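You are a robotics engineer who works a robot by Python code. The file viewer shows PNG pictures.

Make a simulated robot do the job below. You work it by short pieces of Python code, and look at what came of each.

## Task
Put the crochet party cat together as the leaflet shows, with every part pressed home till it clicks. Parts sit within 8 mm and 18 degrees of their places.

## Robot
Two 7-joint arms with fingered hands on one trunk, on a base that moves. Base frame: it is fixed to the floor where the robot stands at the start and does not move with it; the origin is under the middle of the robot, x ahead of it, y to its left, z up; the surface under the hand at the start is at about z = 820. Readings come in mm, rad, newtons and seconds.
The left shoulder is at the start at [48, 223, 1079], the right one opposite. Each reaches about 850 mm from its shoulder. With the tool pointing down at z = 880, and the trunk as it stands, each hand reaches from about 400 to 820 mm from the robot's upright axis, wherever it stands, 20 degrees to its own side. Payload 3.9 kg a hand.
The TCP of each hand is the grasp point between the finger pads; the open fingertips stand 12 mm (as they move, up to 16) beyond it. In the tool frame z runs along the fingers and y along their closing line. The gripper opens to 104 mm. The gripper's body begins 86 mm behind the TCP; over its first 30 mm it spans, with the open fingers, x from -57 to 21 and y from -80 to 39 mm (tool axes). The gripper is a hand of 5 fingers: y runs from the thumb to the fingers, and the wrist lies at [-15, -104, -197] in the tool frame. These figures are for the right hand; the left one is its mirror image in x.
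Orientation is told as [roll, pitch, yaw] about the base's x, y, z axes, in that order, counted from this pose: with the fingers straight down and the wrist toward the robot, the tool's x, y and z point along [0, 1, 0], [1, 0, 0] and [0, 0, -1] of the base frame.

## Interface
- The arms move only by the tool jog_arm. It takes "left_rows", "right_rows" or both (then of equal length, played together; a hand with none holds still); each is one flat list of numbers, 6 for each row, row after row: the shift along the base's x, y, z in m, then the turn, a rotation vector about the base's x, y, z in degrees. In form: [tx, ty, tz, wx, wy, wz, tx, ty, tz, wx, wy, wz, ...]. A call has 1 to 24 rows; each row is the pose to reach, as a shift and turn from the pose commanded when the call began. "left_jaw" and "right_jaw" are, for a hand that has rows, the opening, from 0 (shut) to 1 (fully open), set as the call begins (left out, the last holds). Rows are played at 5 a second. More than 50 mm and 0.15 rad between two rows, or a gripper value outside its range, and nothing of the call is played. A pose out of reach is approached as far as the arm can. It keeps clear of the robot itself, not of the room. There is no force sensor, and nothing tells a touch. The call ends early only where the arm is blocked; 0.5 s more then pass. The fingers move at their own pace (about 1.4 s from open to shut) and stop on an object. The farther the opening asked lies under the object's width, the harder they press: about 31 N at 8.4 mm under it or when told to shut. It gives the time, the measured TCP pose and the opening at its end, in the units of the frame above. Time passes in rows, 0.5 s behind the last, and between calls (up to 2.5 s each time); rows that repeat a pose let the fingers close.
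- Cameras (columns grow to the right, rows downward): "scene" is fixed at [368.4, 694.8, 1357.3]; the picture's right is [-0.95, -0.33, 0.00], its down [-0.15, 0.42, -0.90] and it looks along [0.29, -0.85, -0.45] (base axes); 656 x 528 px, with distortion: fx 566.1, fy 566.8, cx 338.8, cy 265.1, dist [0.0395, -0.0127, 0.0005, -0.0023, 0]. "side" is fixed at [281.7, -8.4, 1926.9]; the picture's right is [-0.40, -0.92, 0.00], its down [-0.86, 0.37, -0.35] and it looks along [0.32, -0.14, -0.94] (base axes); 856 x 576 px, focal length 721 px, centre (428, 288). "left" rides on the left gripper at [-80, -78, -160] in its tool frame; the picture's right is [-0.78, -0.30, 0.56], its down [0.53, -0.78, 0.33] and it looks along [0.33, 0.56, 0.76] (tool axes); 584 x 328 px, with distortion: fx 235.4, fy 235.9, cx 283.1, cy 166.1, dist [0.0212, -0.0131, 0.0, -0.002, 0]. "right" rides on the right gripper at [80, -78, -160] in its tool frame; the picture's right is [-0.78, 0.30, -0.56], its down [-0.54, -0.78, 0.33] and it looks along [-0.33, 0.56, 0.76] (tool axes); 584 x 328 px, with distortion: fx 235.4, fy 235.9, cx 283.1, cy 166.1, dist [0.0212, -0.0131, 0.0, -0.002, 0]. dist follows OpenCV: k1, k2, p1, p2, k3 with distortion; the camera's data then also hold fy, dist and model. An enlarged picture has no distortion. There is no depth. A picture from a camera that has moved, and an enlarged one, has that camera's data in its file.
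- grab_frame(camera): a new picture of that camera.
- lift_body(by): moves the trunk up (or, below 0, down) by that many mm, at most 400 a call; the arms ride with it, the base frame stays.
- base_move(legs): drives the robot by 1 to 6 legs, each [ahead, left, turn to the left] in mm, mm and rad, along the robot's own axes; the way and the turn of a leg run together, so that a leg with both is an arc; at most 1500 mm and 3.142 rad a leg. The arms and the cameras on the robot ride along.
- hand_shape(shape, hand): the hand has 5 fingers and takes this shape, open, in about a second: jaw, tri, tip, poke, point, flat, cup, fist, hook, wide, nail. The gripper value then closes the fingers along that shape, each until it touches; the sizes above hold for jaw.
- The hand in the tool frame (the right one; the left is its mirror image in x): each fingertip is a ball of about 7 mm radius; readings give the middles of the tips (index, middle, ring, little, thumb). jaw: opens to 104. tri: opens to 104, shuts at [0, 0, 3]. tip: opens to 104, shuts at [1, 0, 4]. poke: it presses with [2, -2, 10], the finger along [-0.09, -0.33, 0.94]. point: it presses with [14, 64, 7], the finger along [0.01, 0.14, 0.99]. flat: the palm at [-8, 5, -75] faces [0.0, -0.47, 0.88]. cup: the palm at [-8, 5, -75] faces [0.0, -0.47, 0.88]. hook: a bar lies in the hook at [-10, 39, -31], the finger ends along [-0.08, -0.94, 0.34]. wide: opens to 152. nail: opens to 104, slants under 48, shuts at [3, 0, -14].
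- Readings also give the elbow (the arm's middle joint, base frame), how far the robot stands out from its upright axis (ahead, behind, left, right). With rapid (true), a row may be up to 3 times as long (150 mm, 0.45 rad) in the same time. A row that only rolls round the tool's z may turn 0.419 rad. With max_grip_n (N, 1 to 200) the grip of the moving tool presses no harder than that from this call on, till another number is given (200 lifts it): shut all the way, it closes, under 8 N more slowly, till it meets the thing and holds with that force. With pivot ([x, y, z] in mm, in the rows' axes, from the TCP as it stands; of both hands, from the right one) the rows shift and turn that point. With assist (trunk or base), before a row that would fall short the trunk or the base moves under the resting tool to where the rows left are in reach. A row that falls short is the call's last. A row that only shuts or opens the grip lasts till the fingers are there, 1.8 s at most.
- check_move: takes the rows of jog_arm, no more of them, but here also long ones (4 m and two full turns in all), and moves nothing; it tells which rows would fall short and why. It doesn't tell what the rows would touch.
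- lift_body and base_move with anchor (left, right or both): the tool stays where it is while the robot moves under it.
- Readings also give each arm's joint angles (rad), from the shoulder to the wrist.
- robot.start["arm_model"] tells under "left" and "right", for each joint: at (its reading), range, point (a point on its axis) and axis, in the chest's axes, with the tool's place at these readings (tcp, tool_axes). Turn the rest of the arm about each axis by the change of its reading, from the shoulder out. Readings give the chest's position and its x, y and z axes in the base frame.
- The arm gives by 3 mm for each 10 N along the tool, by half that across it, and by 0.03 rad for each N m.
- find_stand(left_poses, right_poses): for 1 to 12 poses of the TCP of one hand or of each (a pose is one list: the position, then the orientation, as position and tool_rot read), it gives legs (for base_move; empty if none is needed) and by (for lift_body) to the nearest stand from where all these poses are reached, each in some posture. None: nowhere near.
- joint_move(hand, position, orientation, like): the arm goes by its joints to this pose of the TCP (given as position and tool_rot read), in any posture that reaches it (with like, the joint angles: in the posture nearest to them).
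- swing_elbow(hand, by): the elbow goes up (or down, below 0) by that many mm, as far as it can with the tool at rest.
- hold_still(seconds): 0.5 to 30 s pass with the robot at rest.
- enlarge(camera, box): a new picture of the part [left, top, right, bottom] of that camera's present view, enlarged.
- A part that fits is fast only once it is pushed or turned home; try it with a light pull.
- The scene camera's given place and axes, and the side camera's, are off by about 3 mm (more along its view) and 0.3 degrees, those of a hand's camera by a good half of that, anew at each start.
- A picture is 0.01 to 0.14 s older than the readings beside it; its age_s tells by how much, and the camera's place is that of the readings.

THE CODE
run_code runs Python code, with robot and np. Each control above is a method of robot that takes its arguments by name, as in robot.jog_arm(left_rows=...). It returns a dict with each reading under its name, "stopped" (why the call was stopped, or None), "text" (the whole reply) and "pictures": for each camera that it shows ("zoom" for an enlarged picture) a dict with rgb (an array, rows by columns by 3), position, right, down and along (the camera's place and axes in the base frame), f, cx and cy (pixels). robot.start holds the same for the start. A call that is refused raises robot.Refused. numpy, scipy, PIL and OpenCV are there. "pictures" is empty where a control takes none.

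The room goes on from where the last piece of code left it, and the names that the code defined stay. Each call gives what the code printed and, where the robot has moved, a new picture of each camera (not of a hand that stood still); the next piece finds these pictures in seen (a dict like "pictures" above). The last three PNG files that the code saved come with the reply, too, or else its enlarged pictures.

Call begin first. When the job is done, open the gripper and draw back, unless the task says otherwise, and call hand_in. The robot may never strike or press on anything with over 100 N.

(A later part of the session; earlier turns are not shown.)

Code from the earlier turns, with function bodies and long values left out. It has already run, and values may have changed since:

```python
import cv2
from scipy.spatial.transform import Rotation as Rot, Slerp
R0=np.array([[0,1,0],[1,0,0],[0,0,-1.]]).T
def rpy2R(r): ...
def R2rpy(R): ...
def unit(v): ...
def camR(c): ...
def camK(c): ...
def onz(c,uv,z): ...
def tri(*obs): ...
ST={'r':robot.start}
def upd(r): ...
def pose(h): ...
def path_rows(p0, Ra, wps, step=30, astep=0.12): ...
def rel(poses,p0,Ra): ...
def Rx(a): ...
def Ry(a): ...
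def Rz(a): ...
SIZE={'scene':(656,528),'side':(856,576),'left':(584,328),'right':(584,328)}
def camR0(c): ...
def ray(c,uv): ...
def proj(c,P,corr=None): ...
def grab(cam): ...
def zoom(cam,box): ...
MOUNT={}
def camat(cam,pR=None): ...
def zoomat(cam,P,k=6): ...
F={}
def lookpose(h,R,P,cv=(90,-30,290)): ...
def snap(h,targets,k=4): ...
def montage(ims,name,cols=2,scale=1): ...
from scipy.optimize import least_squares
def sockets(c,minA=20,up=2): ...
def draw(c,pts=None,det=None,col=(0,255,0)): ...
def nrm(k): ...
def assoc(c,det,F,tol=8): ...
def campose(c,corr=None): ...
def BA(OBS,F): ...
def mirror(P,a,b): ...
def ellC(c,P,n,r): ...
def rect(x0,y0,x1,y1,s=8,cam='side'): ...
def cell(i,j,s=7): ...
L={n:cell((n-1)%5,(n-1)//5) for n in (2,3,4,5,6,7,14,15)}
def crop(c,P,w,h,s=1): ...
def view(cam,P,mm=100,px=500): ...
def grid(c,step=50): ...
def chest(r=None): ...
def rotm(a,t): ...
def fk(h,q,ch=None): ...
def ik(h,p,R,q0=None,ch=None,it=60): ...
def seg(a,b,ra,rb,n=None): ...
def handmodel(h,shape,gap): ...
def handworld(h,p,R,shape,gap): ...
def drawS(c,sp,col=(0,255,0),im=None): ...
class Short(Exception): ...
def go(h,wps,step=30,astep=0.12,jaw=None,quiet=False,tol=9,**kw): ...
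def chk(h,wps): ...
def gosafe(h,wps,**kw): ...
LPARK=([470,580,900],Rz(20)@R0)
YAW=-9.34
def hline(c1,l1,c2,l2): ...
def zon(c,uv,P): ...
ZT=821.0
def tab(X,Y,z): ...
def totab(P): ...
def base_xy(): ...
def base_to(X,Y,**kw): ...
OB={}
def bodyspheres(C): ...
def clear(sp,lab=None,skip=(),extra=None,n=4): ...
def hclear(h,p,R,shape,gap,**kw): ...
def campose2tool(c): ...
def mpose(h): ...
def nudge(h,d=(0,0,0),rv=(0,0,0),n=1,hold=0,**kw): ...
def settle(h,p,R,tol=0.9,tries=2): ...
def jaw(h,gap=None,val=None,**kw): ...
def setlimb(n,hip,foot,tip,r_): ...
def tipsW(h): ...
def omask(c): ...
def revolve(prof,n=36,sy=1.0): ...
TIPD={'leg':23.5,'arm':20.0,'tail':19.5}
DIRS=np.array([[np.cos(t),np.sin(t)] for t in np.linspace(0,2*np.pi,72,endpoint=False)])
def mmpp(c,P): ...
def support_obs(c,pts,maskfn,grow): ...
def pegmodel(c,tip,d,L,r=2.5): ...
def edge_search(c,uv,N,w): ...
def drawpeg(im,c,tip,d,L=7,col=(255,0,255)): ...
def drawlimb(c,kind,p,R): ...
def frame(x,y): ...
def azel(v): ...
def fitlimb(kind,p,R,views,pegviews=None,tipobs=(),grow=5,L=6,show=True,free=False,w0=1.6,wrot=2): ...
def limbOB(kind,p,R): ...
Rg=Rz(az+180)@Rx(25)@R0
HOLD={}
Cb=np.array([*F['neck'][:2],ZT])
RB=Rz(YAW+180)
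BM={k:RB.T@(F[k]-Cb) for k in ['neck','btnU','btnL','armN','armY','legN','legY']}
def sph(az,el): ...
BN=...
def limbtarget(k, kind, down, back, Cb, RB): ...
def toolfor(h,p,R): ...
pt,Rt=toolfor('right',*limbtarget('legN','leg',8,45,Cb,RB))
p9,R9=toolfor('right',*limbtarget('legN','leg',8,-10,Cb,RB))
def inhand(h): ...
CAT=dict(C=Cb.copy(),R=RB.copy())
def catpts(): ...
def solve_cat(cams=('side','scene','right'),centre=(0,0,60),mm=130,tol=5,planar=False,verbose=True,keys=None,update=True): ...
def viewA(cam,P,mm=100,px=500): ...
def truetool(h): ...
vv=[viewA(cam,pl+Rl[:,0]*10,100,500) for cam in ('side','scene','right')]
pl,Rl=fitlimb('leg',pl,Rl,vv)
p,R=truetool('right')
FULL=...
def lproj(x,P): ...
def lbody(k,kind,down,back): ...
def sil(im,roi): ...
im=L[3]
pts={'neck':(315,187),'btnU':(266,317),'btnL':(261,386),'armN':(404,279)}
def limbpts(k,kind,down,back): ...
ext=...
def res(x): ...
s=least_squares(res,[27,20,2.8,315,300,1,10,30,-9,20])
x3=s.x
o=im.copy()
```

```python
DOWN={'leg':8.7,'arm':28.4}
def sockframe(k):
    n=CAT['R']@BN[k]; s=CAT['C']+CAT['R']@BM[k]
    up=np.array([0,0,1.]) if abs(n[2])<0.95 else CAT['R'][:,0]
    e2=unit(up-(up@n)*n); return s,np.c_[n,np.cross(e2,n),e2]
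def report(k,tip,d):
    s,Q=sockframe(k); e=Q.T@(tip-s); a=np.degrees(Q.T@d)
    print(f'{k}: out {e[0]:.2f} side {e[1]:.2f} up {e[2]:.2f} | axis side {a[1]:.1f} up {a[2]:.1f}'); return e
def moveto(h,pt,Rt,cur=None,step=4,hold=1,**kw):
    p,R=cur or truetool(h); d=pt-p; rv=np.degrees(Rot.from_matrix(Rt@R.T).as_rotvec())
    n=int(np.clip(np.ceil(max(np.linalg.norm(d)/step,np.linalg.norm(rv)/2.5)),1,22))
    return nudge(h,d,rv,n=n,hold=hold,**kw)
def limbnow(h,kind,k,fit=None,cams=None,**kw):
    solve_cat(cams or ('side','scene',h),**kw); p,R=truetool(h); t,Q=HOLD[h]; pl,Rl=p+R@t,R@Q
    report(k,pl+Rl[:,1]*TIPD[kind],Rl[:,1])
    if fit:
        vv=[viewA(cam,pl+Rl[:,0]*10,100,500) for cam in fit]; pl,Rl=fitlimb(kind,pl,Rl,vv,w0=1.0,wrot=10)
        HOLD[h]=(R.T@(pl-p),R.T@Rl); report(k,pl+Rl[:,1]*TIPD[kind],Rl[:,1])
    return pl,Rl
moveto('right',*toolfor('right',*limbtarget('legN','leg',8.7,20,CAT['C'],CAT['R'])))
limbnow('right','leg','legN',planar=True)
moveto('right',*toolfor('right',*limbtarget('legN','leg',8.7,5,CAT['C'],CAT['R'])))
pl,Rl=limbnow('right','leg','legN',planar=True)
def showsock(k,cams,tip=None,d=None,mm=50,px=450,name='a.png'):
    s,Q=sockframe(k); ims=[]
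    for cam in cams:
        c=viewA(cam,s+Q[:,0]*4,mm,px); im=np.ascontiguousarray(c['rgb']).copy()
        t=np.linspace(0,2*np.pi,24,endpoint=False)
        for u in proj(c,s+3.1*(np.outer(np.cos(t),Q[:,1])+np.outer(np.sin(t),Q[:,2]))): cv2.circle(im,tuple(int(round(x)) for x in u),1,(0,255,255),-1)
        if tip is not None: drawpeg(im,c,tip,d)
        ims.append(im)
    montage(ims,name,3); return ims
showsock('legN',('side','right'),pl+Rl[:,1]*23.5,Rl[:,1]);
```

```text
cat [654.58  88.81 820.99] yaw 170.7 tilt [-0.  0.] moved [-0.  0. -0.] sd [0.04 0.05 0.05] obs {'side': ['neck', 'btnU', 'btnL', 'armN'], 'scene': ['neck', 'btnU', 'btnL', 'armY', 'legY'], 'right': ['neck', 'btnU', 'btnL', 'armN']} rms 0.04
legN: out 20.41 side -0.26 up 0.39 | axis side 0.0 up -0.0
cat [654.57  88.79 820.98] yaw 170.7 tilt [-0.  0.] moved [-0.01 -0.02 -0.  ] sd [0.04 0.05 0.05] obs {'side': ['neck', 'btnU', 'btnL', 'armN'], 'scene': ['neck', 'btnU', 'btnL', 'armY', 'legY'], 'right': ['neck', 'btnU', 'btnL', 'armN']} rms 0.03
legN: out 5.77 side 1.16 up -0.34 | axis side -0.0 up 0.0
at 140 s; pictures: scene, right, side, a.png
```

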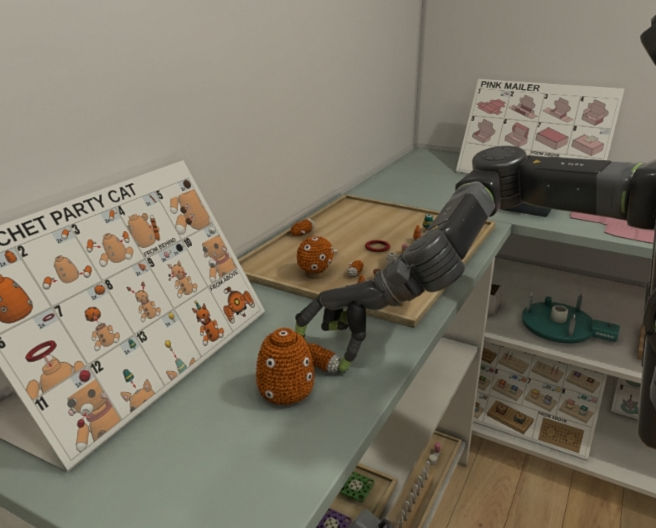

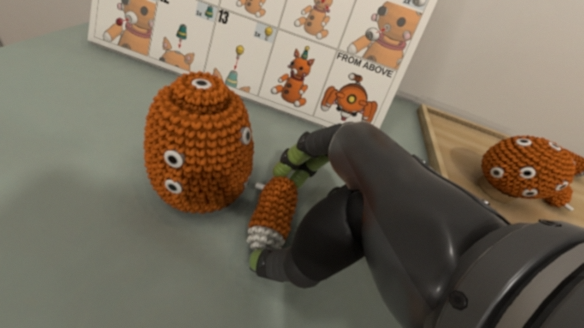

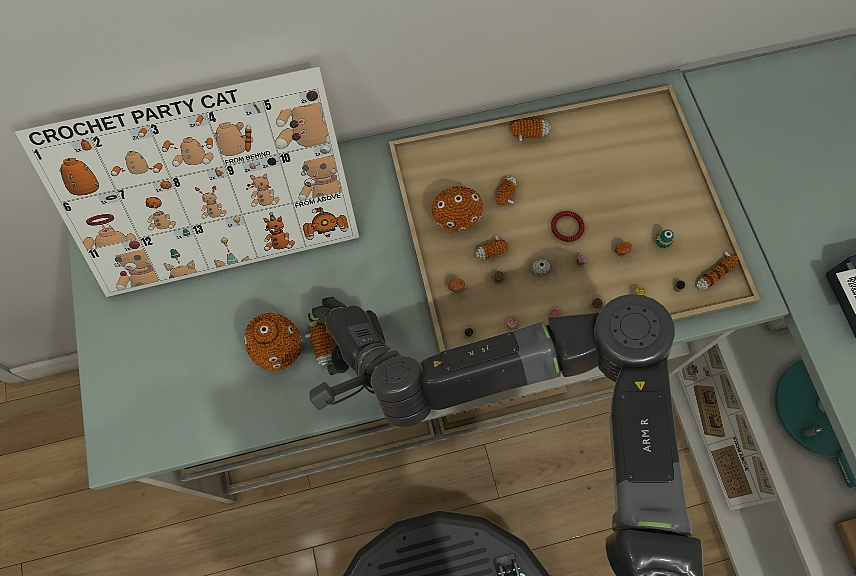

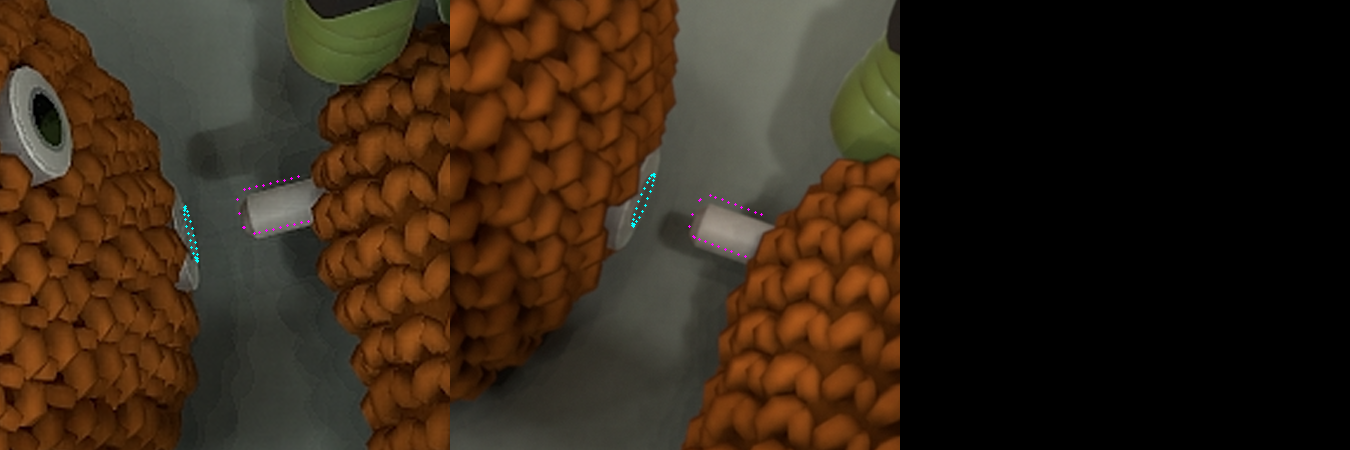

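```python
pl,Rl=limbnow('right','leg','legN',fit=('side','right'),planar=True,verbose=False); print(HOLD['right'][0],ST['r']['right_fingertips'])
moveto('right',*toolfor('right',*limbtarget('legN','leg',8.7,2,CAT['C'],CAT['R'])),step=2)
pl,Rl=limbnow('right','leg','legN',fit=('side','right'),planar=True,verbose=False); print(HOLD['right'][0])
i1=showsock('legN',('side','right'),pl+Rl[:,1]*23.5,Rl[:,1])
moveto('right',*toolfor('right',*limbtarget('legN','leg',8.7,-3,CAT['C'],CAT['R'])),step=1.5)
pl,Rl=limbnow('right','leg','legN',planar=False)
i2=showsock('legN',('side','right'),pl+Rl[:,1]*23.5,Rl[:,1])
montage(i1+i2,'a.png',2)
```

```text
legN: out 5.76 side 1.18 up -0.34 | axis side -0.0 up 0.0
limb [643.34  17.3  843.1 ] axis [170.6  -1.9] peg [80.6 -0.7] tip [647.17  40.48 842.79]
legN: out 6.32 side 0.69 up -0.99 | axis side 0.1 up -1.7
[ 0.17 17.53  6.23] [[8.8, 36.4, 4.2], [-8.6, 36.2, 3.4], [-25.2, -4.0, -64.8], [-37.3, -5.9, -70.7], [-0.6, -39.3, 2.9]]
legN: out 2.00 side -0.75 up 1.95 | axis side 0.1 up -0.2
limb [642.42  21.87 845.77] axis [169.6 -23.8] peg [79.5 -0.2] tip [646.71  44.98 845.69]
legN: out 1.90 side -0.49 up 1.83 | axis side 1.2 up -1.2
[ 0.42 17.44  5.96]
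cat [654.48  88.87 820.96] yaw 169.9 tilt [0.   0.18] moved [-0.09  0.08 -0.02] sd [0.1  0.22 0.06] obs {'side': ['neck', 'btnU', 'btnL'], 'scene': ['neck', 'btnU', 'btnL', 'armY', 'legY'], 'right': ['neck', 'btnU', 'btnL']} rms 0.03
legN: out -3.34 side -0.26 up -1.11 | axis side -1.1 up 0.4
at 143 s; pictures: scene, right, side, fit.png, a.png
```

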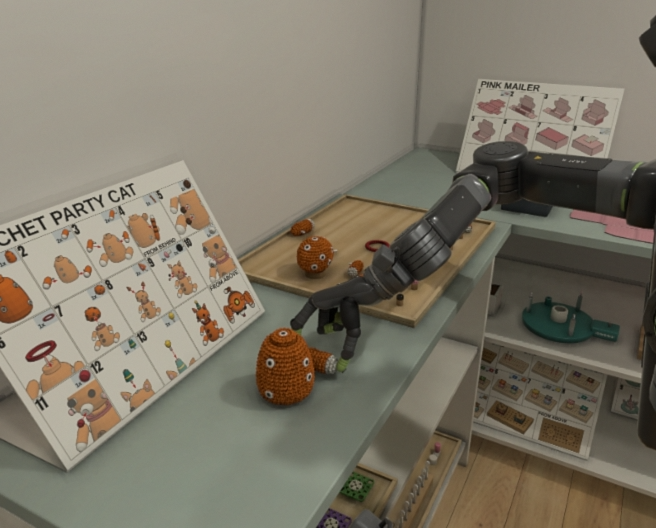

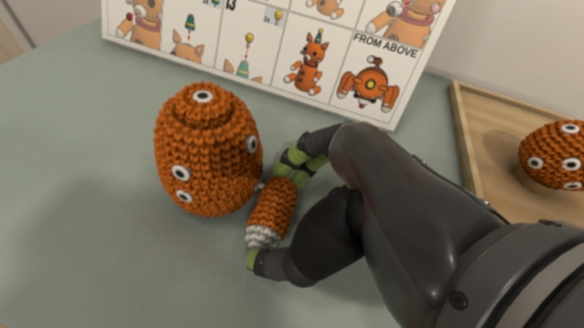

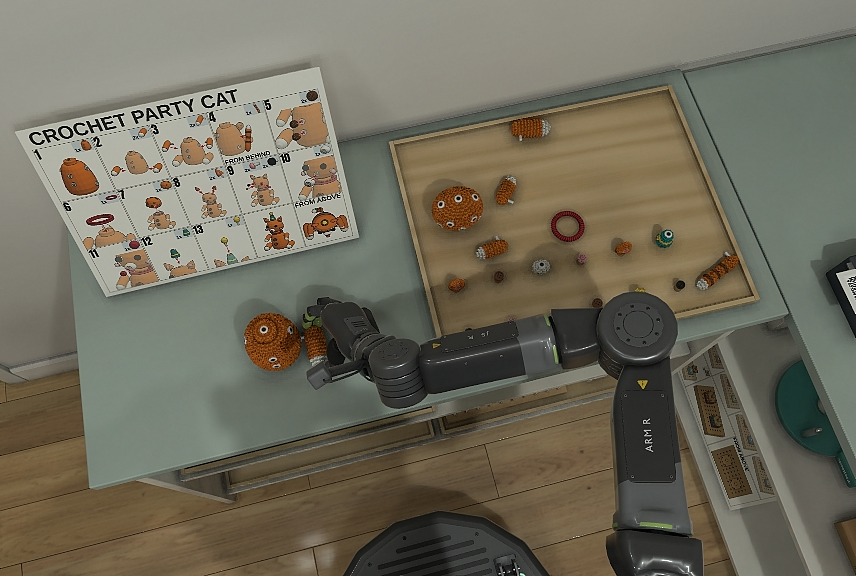

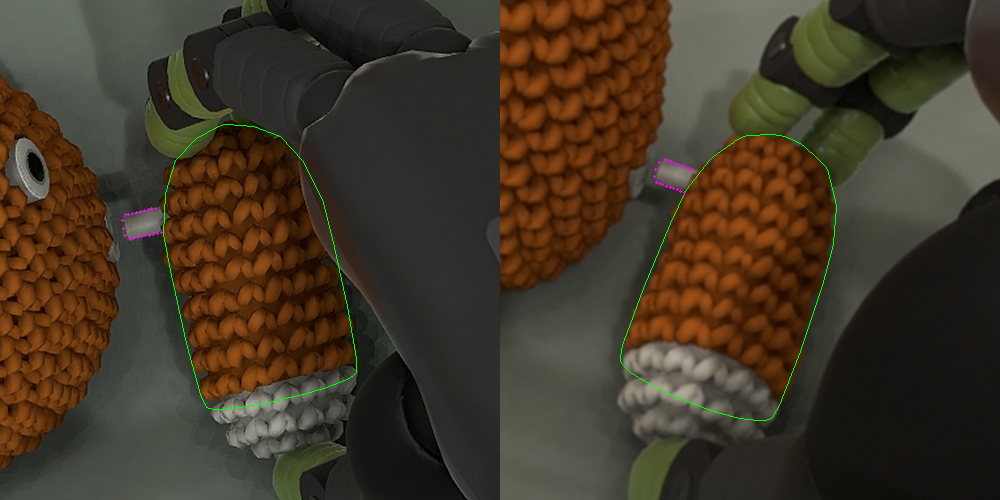

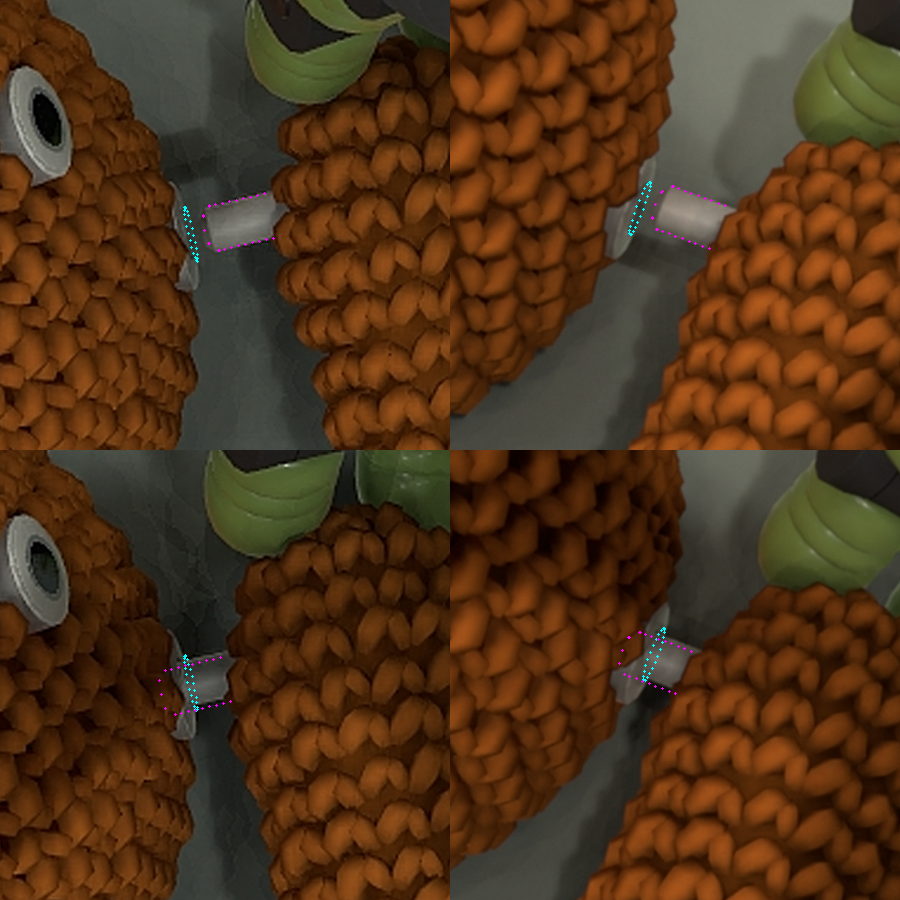

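```python
t,Q=HOLD['right']; tipt=t+Q[:,1]*23.5
Q=frame([0.03,-1,-0.04],[0.91,0.01,0.41]); HOLD['right']=(tipt-Q[:,1]*23.5,Q)
pl,Rl=limbnow('right','leg','legN',verbose=False); print(azel(Rl[:,0]))
ims=[]
for back in (-3,-5,-7):
    moveto('right',*toolfor('right',*limbtarget('legN','leg',8.7,back,CAT['C'],CAT['R'])),step=1.5)
    pl,Rl=limbnow('right','leg','legN'); print(azel(Rl[:,0]),ST['r']['right_fingertips'])
    ims+=showsock('legN',('right',),pl+Rl[:,1]*23.5,Rl[:,1])
montage(ims,'a.png',3)
```

```text
legN: out -3.35 side -0.20 up -0.99 | axis side -1.7 up 3.4
[171.6  -0.5]
cat [654.81  88.89 820.95] yaw 170.6 tilt [-0.09  0.04] moved [0.38 0.09 0.01] sd [0.09 0.17 0.06] obs {'side': ['neck', 'btnU', 'btnL', 'armN'], 'scene': ['neck', 'btnU', 'btnL', 'armY', 'legY'], 'right': ['neck', 'btnU', 'btnL', 'armN']} rms 0.05
legN: out -3.39 side 0.05 up -0.06 | axis side 1.1 up -0.5
[169.5  -8.5] [[8.8, 36.4, 4.2], [-9.3, 35.0, 3.7], [-25.2, -4.0, -64.8], [-37.3, -5.9, -70.7], [1.3, -38.6, 3.3]]
cat [654.7   89.3  821.37] yaw 170.5 tilt [-0.07  0.24] moved [-0.12  0.4   0.42] sd [0.09 0.18 0.06] obs {'side': ['neck', 'btnU', 'btnL', 'armN'], 'scene': ['neck', 'btnU', 'btnL', 'armY', 'legY'], 'right': ['neck', 'btnU', 'btnL', 'armN']} rms 0.07
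legN: out -5.13 side -0.03 up -0.24 | axis side -0.2 up 0.3
[170.6  -8.9] [[8.8, 36.4, 4.2], [-9.3, 35.0, 3.7], [-25.2, -4.0, -64.8], [-37.3, -5.9, -70.7], [1.3, -38.6, 3.3]]
cat [654.38  89.79 821.01] yaw 169.6 tilt [-0.04  0.07] moved [-0.32  0.5  -0.36] sd [0.09 0.17 0.06] obs {'side': ['neck', 'btnU', 'btnL', 'armN'], 'scene': ['neck', 'btnU', 'btnL', 'armY', 'legY'], 'right': ['neck', 'btnU', 'btnL', 'armN']} rms 0.03
legN: out -5.90 side 0.35 up -0.05 | axis side -1.1 up -0.4
[170.5  -9. ] [[8.8, 36.4, 4.2], [-8.8, 36.4, 4.1], [-25.2, -4.0, -64.8], [-37.3, -5.9, -70.7], [-0.8, -38.4, 3.1]]
at 145 s; pictures: scene, right, side, a.png
```

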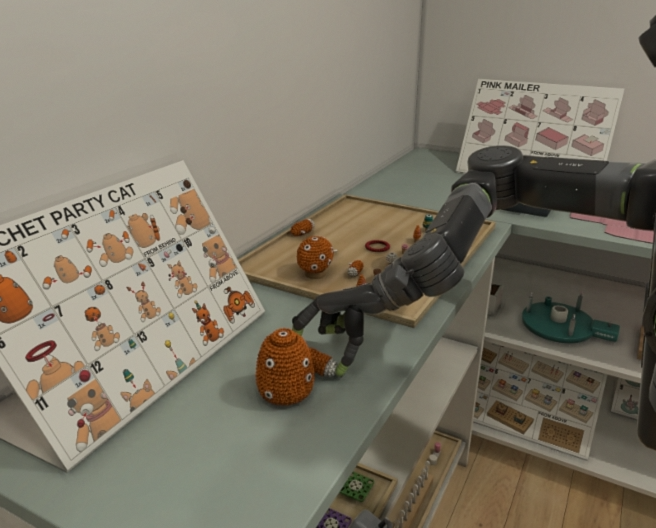

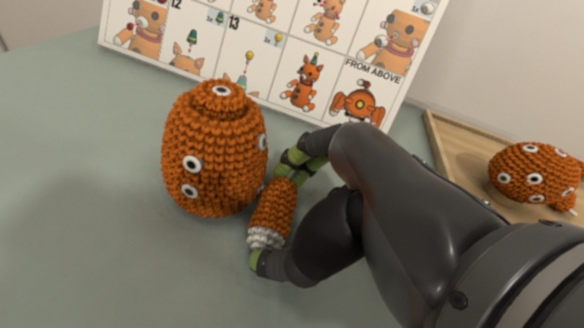

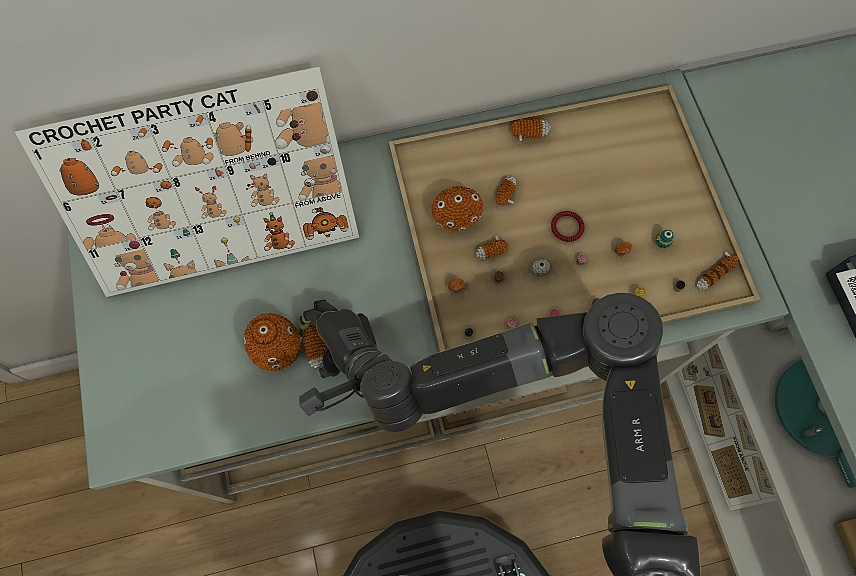

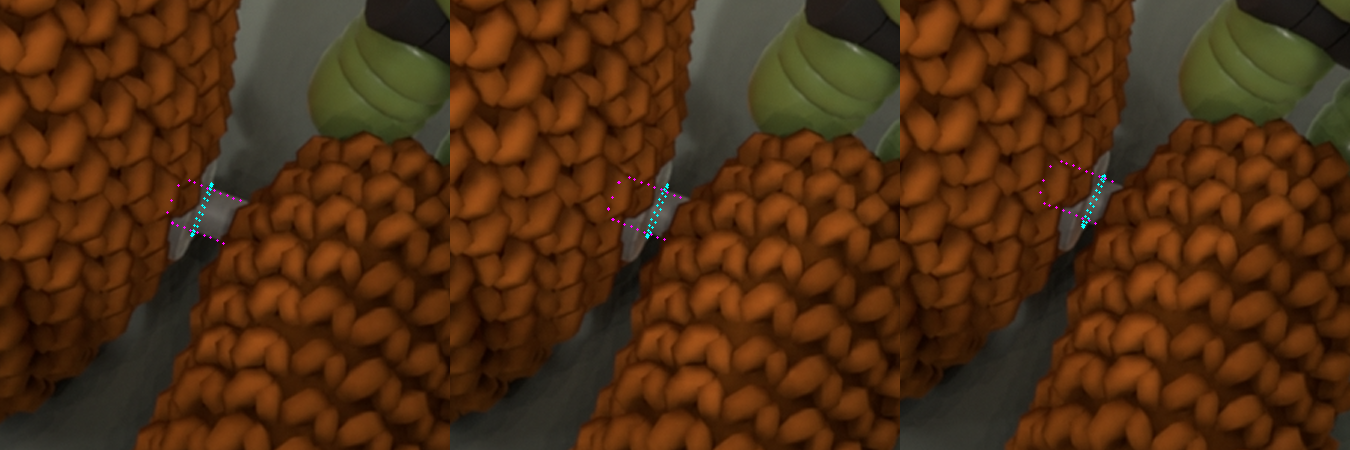

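```python
def other(h):
    o='left' if h=='right' else 'right'; p,R=pose(o); return handworld(o,p,R,ST['r'][o+'_shape'],ST['r'][o+'_finger_gap'])[0]
upd(robot.hand_shape(shape='tri',hand='left'))
OB['body']=bodyspheres(CAT['C'])
yaw=azel(CAT['R'][:,0])[0]-180
Rh=Rz(yaw)@Rx(-50)@R0
ph=CAT['C']+CAT['R']@np.array([0,-9,34])-Rh[:,2]*3
print(ph,hclear('left',ph,Rh,'tri',104,extra={'other':other('left')}))
for s_ in (30,60,90): print(hclear('left',ph-Rh[:,2]*s_,Rh,'tri',104,extra={'other':other('left')}))
gosafe('left',[([520,440,960],Rz(10)@R0),(ph-Rh[:,2]*110,Rh)])
gosafe('left',(ph-Rh[:,2]*55,Rh),step=15); settle('left',ph-Rh[:,2]*55,Rh,tol=1.2,tries=1)
pl,Rl=limbnow('right','leg','legN',cams=('side','scene','right','left'))
print(truetool('left')[0],ph-Rh[:,2]*55)
```

```text
[656.4  100.94 856.93] [(10.8, 'body', 'ttip'), (19.8, 'table', 'mtip'), (58.8, 'other', 'itip'), (90.0, 'leaflet', 'mtip')]
[(20.4, 'body', 'itip'), (39.1, 'table', 'mtip'), (81.5, 'other', 'itip'), (96.2, 'leaflet', 'mtip')]
[(38.1, 'body', 'itip'), (58.4, 'table', 'mtip'), (104.9, 'leaflet', 'mtip'), (106.6, 'other', 'itip')]
[(60.2, 'body', 'itip'), (77.7, 'table', 'mtip'), (113.9, 'leaflet', 'mtip'), (133.2, 'other', 'itip')]
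left at [672.  182.6 930.2] err [-0.39  1.22 -2.57] [ 0.02 -0.   -0.26] gap 102.2 q [ 1.45  1.29 -1.36  1.79  1.99 -0.6   0.51]
left at [661.5 143.5 892.6] err [ 2.51 -1.12 -0.32] [ 0.02 -0.    0.43] gap 102.2 q [ 1.46  1.23 -1.49  1.84  1.86 -0.46  0.63]
settle left [663.31 141.88 891.87] [0.7  0.51 0.41] [ 0.13 -0.15 -0.09]
cat [654.61  89.93 821.02] yaw 170.3 tilt [-0.04  0.06] moved [0.23 0.13 0.01] sd [0.09 0.15 0.07] obs {'side': ['neck', 'btnU', 'btnL', 'armN'], 'scene': ['neck', 'btnU', 'btnL'], 'right': ['neck', 'btnU', 'btnL', 'armN'], 'left': ['neck', 'btnU', 'armY', 'legY']} rms 0.03
legN: out -6.15 side 0.12 up -0.37 | axis side -0.5 up -0.3
[663.92 141.86 891.99] [664.01 142.38 892.28]
at 152 s; pictures: scene, left, side, 356_zoom.png, 357_zoom.png, 358_zoom.png
```

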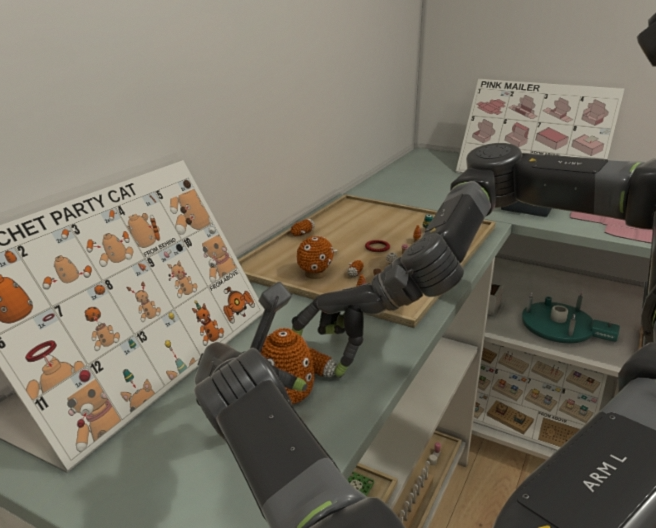

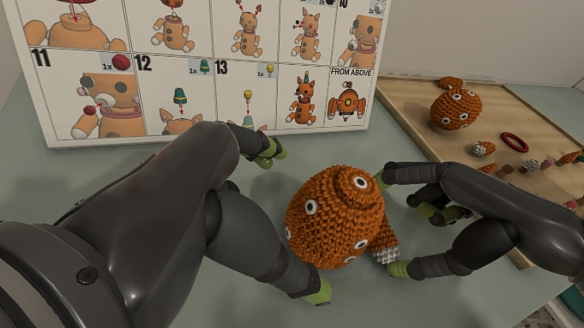

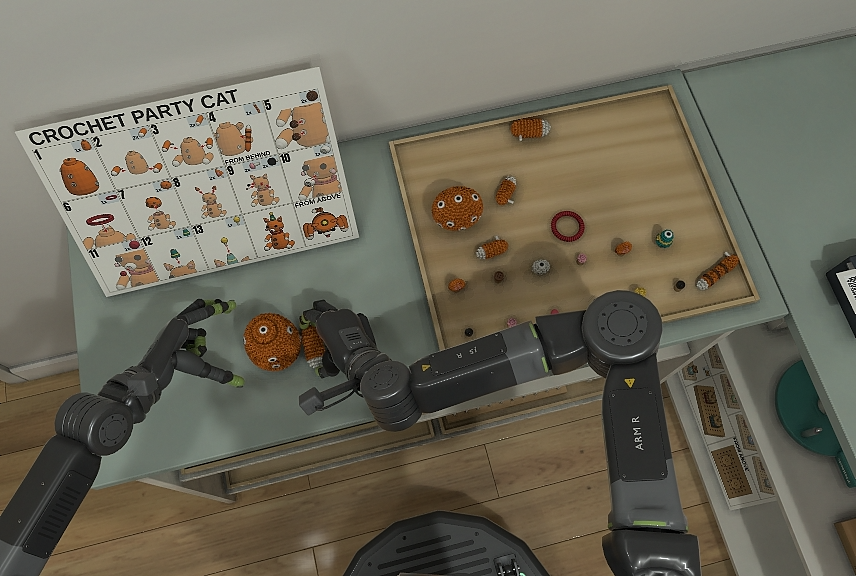

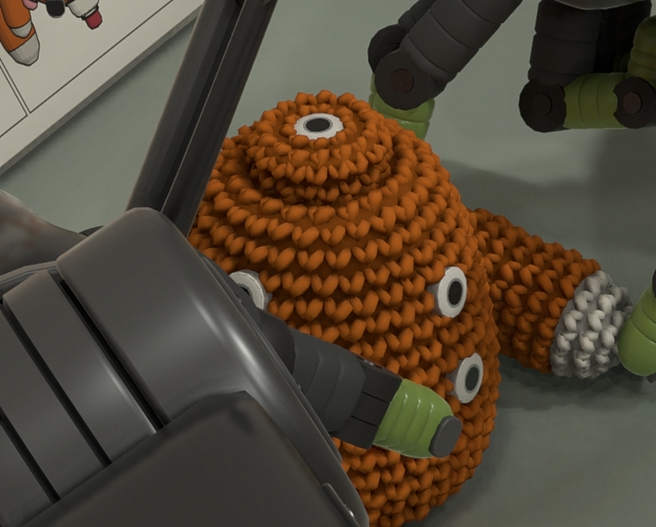

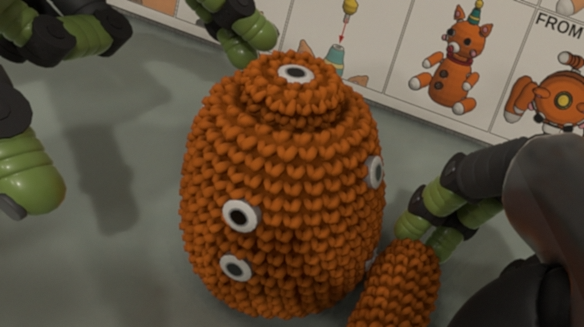

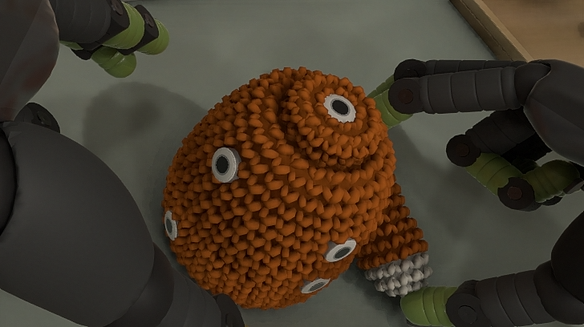

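```python
def toolview(h,pt,mm=70,px=420):
    cc=camat(h,(np.zeros(3),np.eye(3))); uv=proj(cc,pt); W,H=SIZE[h]; k=3.2; w,hh=W/k,H/k
    x0=np.clip(round(uv[0]-w/2),0,W-w); y0=np.clip(round(uv[1]-hh/2),0,H-hh)
    c=zoom(h,[x0,y0,x0+w,y0+hh]); c.update(position=cc['position'],right=cc['right'],down=cc['down'],along=cc['along'])
    return c
def trackshift(c0,c1,pt,mm=16):
    uv=proj(c0,pt); m=mmpp(c0,pt); w=int(mm/m/2); s=int(7/m); x,y=int(uv[0]),int(uv[1])
    g0=c0['rgb'][...,0].astype(np.float32); g1=c1['rgb'][...,0].astype(np.float32)
    T_=g0[y-w:y+w,x-w:x+w]; y0=max(0,y-w-s); x0=max(0,x-w-s); res=cv2.matchTemplate(g1[y0:y+w+s,x0:x+w+s],T_,cv2.TM_CCOEFF_NORMED)
    j,i=np.unravel_index(res.argmax(),res.shape); sub=lambda a,b,c:(a-c)/(2*(a-2*b+c))
    di=sub(*res[j,i-1:i+2]) if 0<i<res.shape[1]-1 else 0; dj=sub(*res[j-1:j+2,i]) if 0<j<res.shape[0]-1 else 0
    d=np.array([x0+i+di-(x-w),y0+j+dj-(y-w)]); o,R=campose(c0)
    return R[:,:2]@d*m,res.max()
t,Q=HOLD['right']; o_=MOUNT['right'][0]; TP=t+Q[:,0]*4+unit(o_-t)*14
ref=toolview('right',TP)
moveto('left',ph-Rh[:,2]*15,Rh,step=8); solve_cat(('side','right','left'),verbose=False)
moveto('left',ph,Rh,step=5)
jaw('left',val=0.6,max_grip_n=5)
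pl,Rl=limbnow('right','leg','legN',cams=('side','right','left'))
jaw('left',val=0.55,max_grip_n=25)
pl,Rl=limbnow('right','leg','legN',cams=('side','right','left'))
print(trackshift(ref,toolview('right',TP),TP))
showsock('legN',('side','right'),pl+Rl[:,1]*23.5,Rl[:,1]);
```

```text
left gap 74.5 [[-7.5, 45.7, 4.0], [9.2, 44.2, 4.0], [24.6, -6.9, -61.7], [35.8, -7.9, -67.7], [0.1, -46.7, 4.0]]
cat [652.93  90.11 821.51] yaw 172.2 tilt [-0.16 -0.38] moved [-1.67  0.14  0.15] sd [0.19 0.22 0.49] obs {'side': ['neck', 'btnU', 'btnL', 'armN'], 'right': ['neck', 'btnU', 'btnL', 'armN'], 'left': ['neck', 'btnU']} rms 0.04
legN: out -6.40 side 0.51 up -0.24 | axis side 1.6 up -0.7
left gap 73.3 [[-8.8, 43.6, 3.6], [9.3, 43.9, 4.1], [24.6, -3.9, -65.7], [36.2, -5.6, -70.0], [-0.2, -45.6, 3.3]]
cat [652.75  89.62 821.52] yaw 172.7 tilt [-0.48 -0.28] moved [-0.18 -0.49  0.02] sd [0.19 0.21 0.48] obs {'side': ['neck', 'btnU', 'btnL', 'armN'], 'right': ['neck', 'btnU', 'btnL', 'armN'], 'left': ['neck', 'btnU', 'btnL']} rms 0.05
legN: out -6.90 side 0.39 up -0.27 | axis side 2.0 up -0.6
(array([-0.21, -0.15,  0.01]), np.float32(0.9828431))
at 157 s; pictures: scene, left, side, a.png
```

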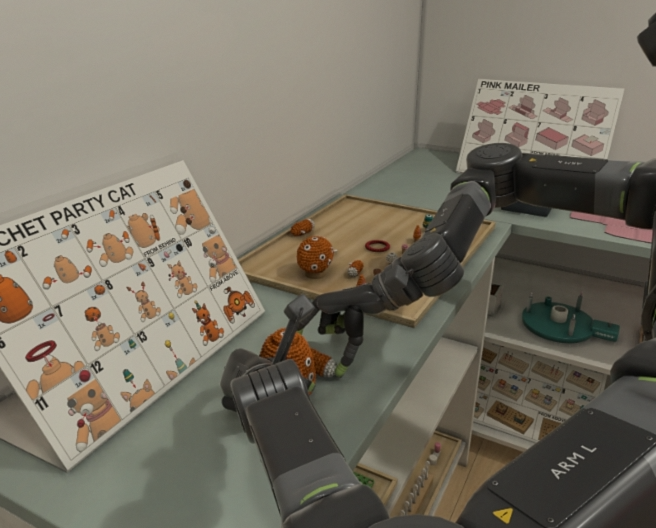

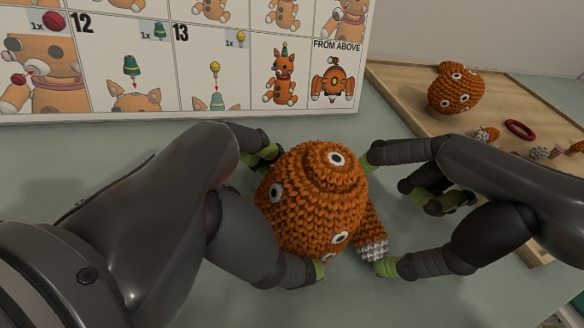

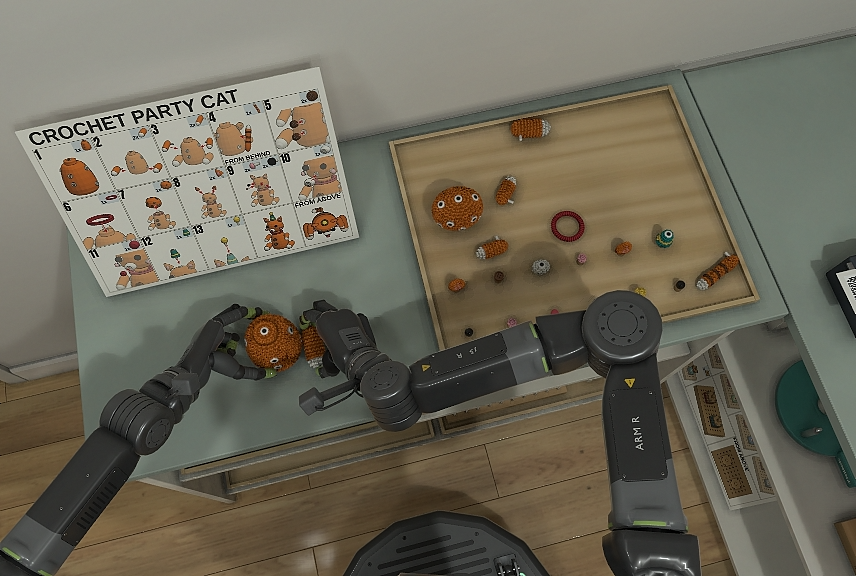

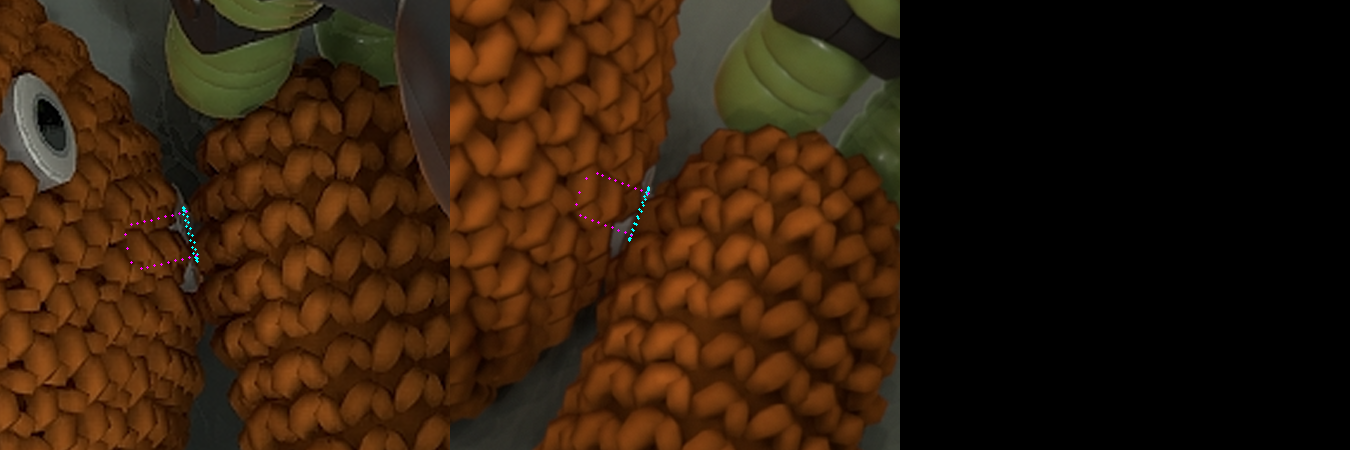

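```python
def depth(h,k,tip_t,ref,TP,cams):
    solve_cat(cams,verbose=False); p,R=truetool(h); s,Q=sockframe(k)
    sh,sc=trackshift(ref,toolview(h,TP),TP)
    e=Q.T@(p+R@tip_t-s); 
    v=unit(TP-MOUNT[h][0]); a=R.T@Q[:,0]; ap=a-(a@v)*v; slip=(sh@ap)/(ap@ap)
    print(f'rigid {e} slip {slip:.2f} ({sc:.2f}) true {e[0]+slip:.2f} | cat {CAT["C"]} yaw {azel(CAT["R"][:,0])[0]} tilt {np.degrees(CAT["R"][:2,2])} tcp {p}')
    return e[0]+slip,slip
t,Q=HOLD['right']; tipt=t+Q[:,1]*23.5
n=sockframe('legN')[1][:,0]
for i in range(6):
    nudge('right',-n*1.2,n=1,hold=1)
    d,sl=depth('right','legN',tipt,ref,TP,('side','right','left'))
    if sl>2.5: break
print(ST['r']['right_fingertips'],ST['r']['left_fingertips'])
showsock('legN',('side','right'));
```

```text
rigid [-7.87  0.33 -0.23] slip 0.11 (0.98) true -7.75 | cat [652.65  89.08 821.23] yaw 172.4 tilt [-0.26 -0.28] tcp [625.63  31.33 846.31]
rigid [-7.89  0.48 -0.18] slip 0.26 (0.98) true -7.63 | cat [652.91  89.15 821.19] yaw 172.6 tilt [-0.15 -0.31] tcp [626.19  31.38 846.35]
rigid [-8.06  0.54 -0.14] slip 0.42 (0.96) true -7.64 | cat [653.6   89.91 821.5 ] yaw 172.8 tilt [-0.18 -0.3 ] tcp [627.    32.33 846.76]
rigid [-8.19  0.78 -0.07] slip 0.64 (0.95) true -7.55 | cat [653.62  90.09 821.69] yaw 172.8 tilt [-0.18 -0.2 ] tcp [627.25  32.72 847.19]
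rigid [-7.91  0.67 -0.05] slip 0.50 (0.96) true -7.41 | cat [653.8   90.55 821.8 ] yaw 172.7 tilt [-0.21 -0.37] tcp [627.18  32.86 847.21]
rigid [-8.21  0.87 -0.02] slip 0.63 (0.95) true -7.58 | cat [653.99  91.5  821.43] yaw 172.6 tilt [-0.17 -0.32] tcp [627.59  34.09 846.87]
[[9.0, 35.6, 3.9], [-9.4, 35.7, 4.3], [-25.2, -4.0, -64.8], [-37.3, -5.9, -70.7], [-0.1, -39.7, 3.6]] [[-8.8, 43.6, 3.6], [9.3, 43.9, 4.1], [24.6, -3.9, -65.7], [37.2, -4.8, -70.6], [-0.2, -45.6, 3.3]]
at 161 s; pictures: scene, right, side, a.png
```

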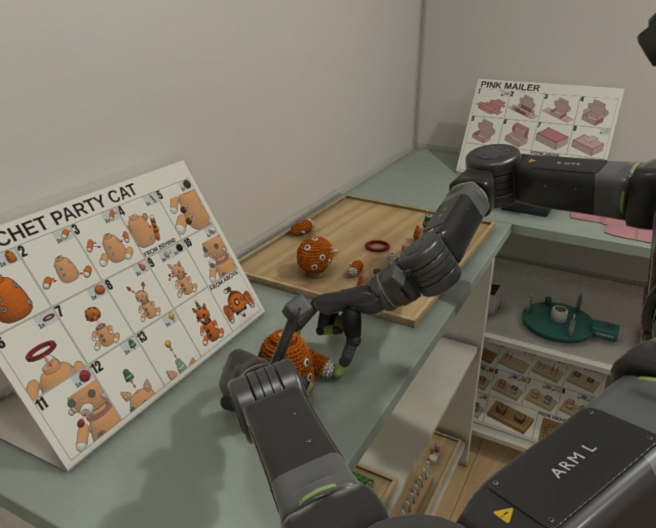

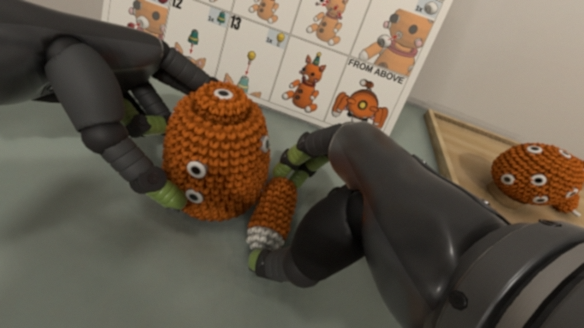

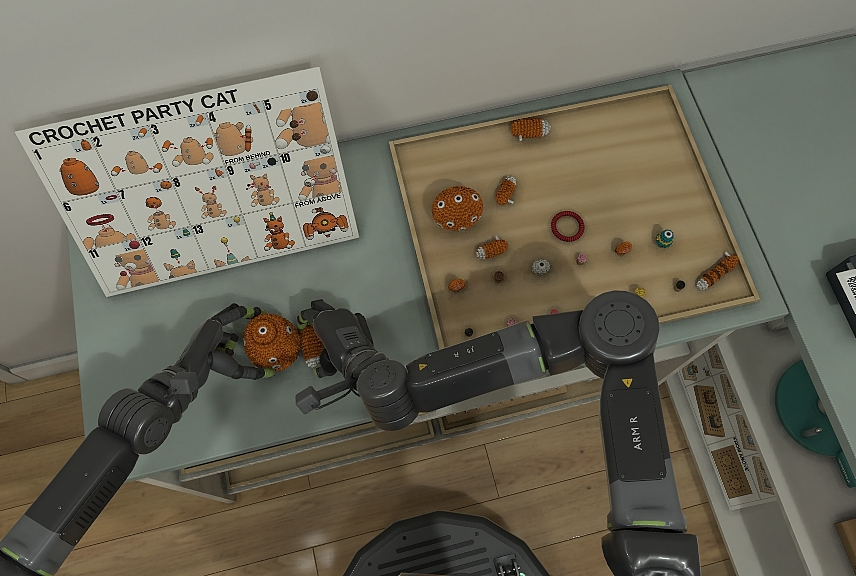

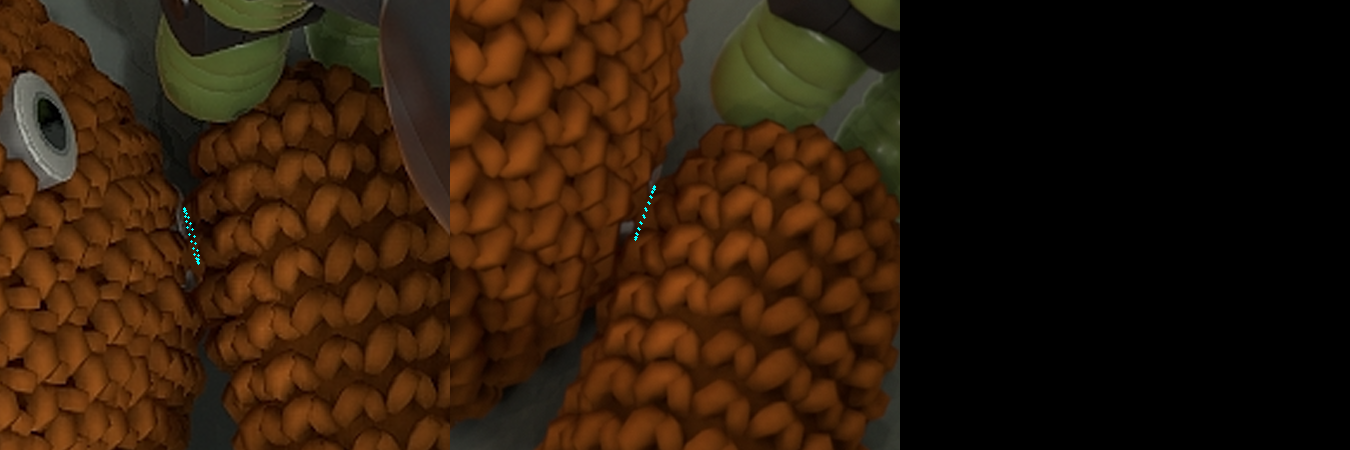

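```python
for st in (3.5,2.5,1.2,1.2,1.2,1.2):
    nudge('right',n*st,n=2,hold=1)
    d,sl=depth('right','legN',tipt,ref,TP,('side','right','left'))
showsock('legN',('side','right'));
```

```text
rigid [-7.9   0.74  0.08] slip 0.25 (0.97) true -7.65 | cat [653.51  90.81 821.46] yaw 172.5 tilt [-0.15 -0.31] tcp [626.95  33.06 846.92]
rigid [-7.81  0.87 -0.1 ] slip 0.09 (0.97) true -7.72 | cat [652.92  88.91 821.63] yaw 172.5 tilt [-0.16 -0.31] tcp [626.46  31.07 846.87]
rigid [-7.68  0.91 -0.09] slip -0.02 (0.98) true -7.70 | cat [652.9   88.79 821.61] yaw 172.6 tilt [-0.12 -0.27] tcp [626.54  30.83 846.9 ]
rigid [-7.31  0.7  -0.03] slip -0.22 (0.97) true -7.53 | cat [653.    88.08 820.97] yaw 172.6 tilt [-0.15 -0.38] tcp [626.44  29.69 846.31]
rigid [-7.34  0.8  -0.14] slip -0.42 (0.98) true -7.76 | cat [652.51  87.41 821.64] yaw 172.5 tilt [-0.13 -0.23] tcp [626.01  29.06 846.89]
rigid [-7.09  0.63 -0.19] slip -0.64 (0.98) true -7.73 | cat [652.4   87.39 821.89] yaw 172.6 tilt [-0.09 -0.43] tcp [625.84  28.68 846.94]
at 166 s; pictures: scene, right, side, a.png
```

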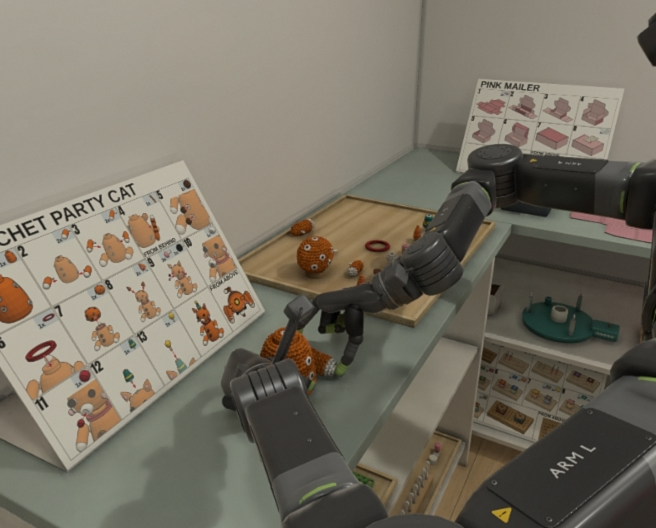

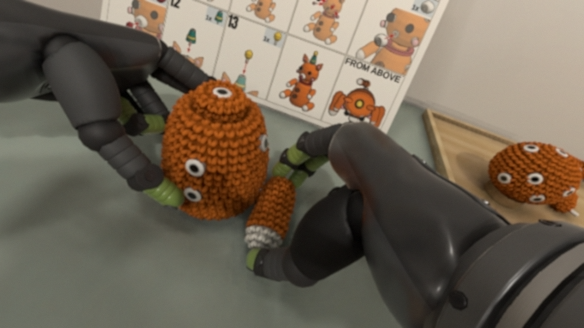

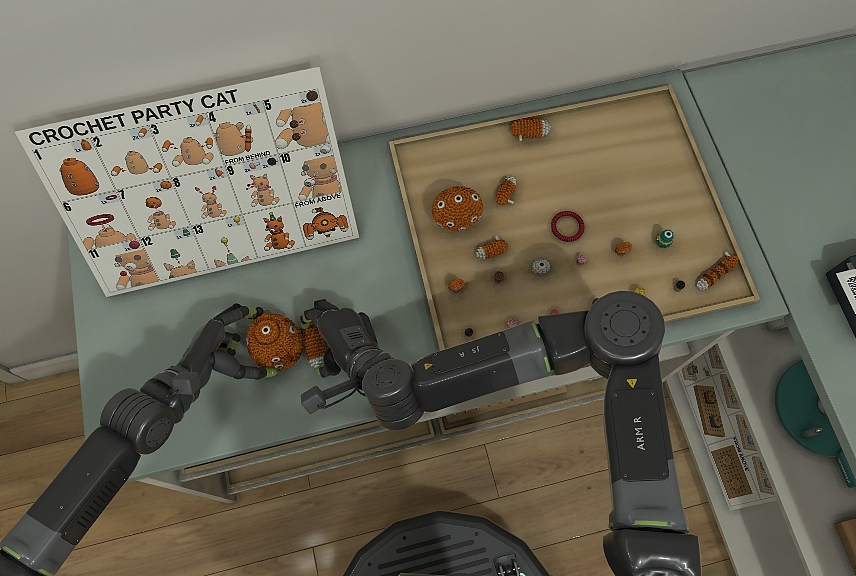

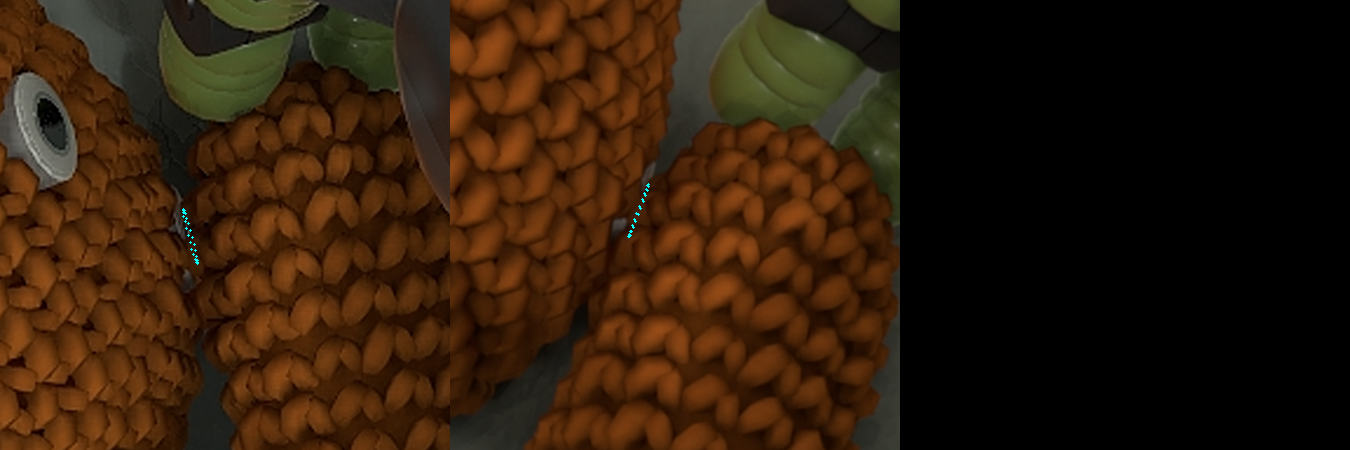

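```python
nudge('right',-n*4,n=2)
jaw('right',gap=80)
p,R=pose('right'); nudge('right',-R[:,2]*60+n*10,n=4)
jaw('left',gap=104)
p,R=pose('left'); nudge('left',-R[:,2]*100,n=5)
gosafe('left',[([540,440,960],Rz(10)@R0),LPARK])
gosafe('right',(tab(540,40,930),Rz(YAW)@Rx(25)@R0))
solve_cat(planar=False)
pl,Rl=limbtarget('legN','leg',8.7,-7.7,CAT['C'],CAT['R'])
vv=[viewA(cam,pl+Rl[:,0]*15,100,450) for cam in ('side','scene','right')]
montage([drawlimb(c,'leg',pl,Rl) for c in vv],'a.png',3)
```

```text
right gap 81.8 [[8.8, 47.6, 5.0], [-9.0, 47.2, 3.9], [-24.8, -6.4, -56.6], [-37.4, -7.9, -62.5], [0.1, -48.2, 2.9]]
left gap 103.5 [[-7.9, 57.8, 3.4], [8.8, 58.3, 4.2], [24.5, -6.5, -55.7], [36.1, -8.1, -61.4], [-0.2, -60.1, 3.0]]
left at [472.9 576.6 896.4] err [-2.9  3.4  3.6] [-0.38 -0.14  0.23] gap 103.5 q [ 1.7   2.17 -1.51  2.04  1.33 -1.03  0.44]
right at [537.5 -51.9 930.2] err [ 1.83  3.73 -0.2 ] [ 0.16  0.15 -0.46] gap 81.7 q [ 1.83  0.65 -1.61  2.24  0.97 -1.21  1.88]
cat [652.22  88.2  821.04] yaw 172.4 tilt [-0.05  0.12] moved [-0.18  0.81 -0.84] sd [0.08 0.17 0.06] obs {'side': ['neck', 'btnU', 'btnL', 'armN'], 'scene': ['neck', 'btnU', 'btnL', 'armY', 'legY'], 'right': ['neck', 'btnU', 'btnL', 'armN']} rms 0.03
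at 178 s; pictures: scene, right, left, side, a.png
```

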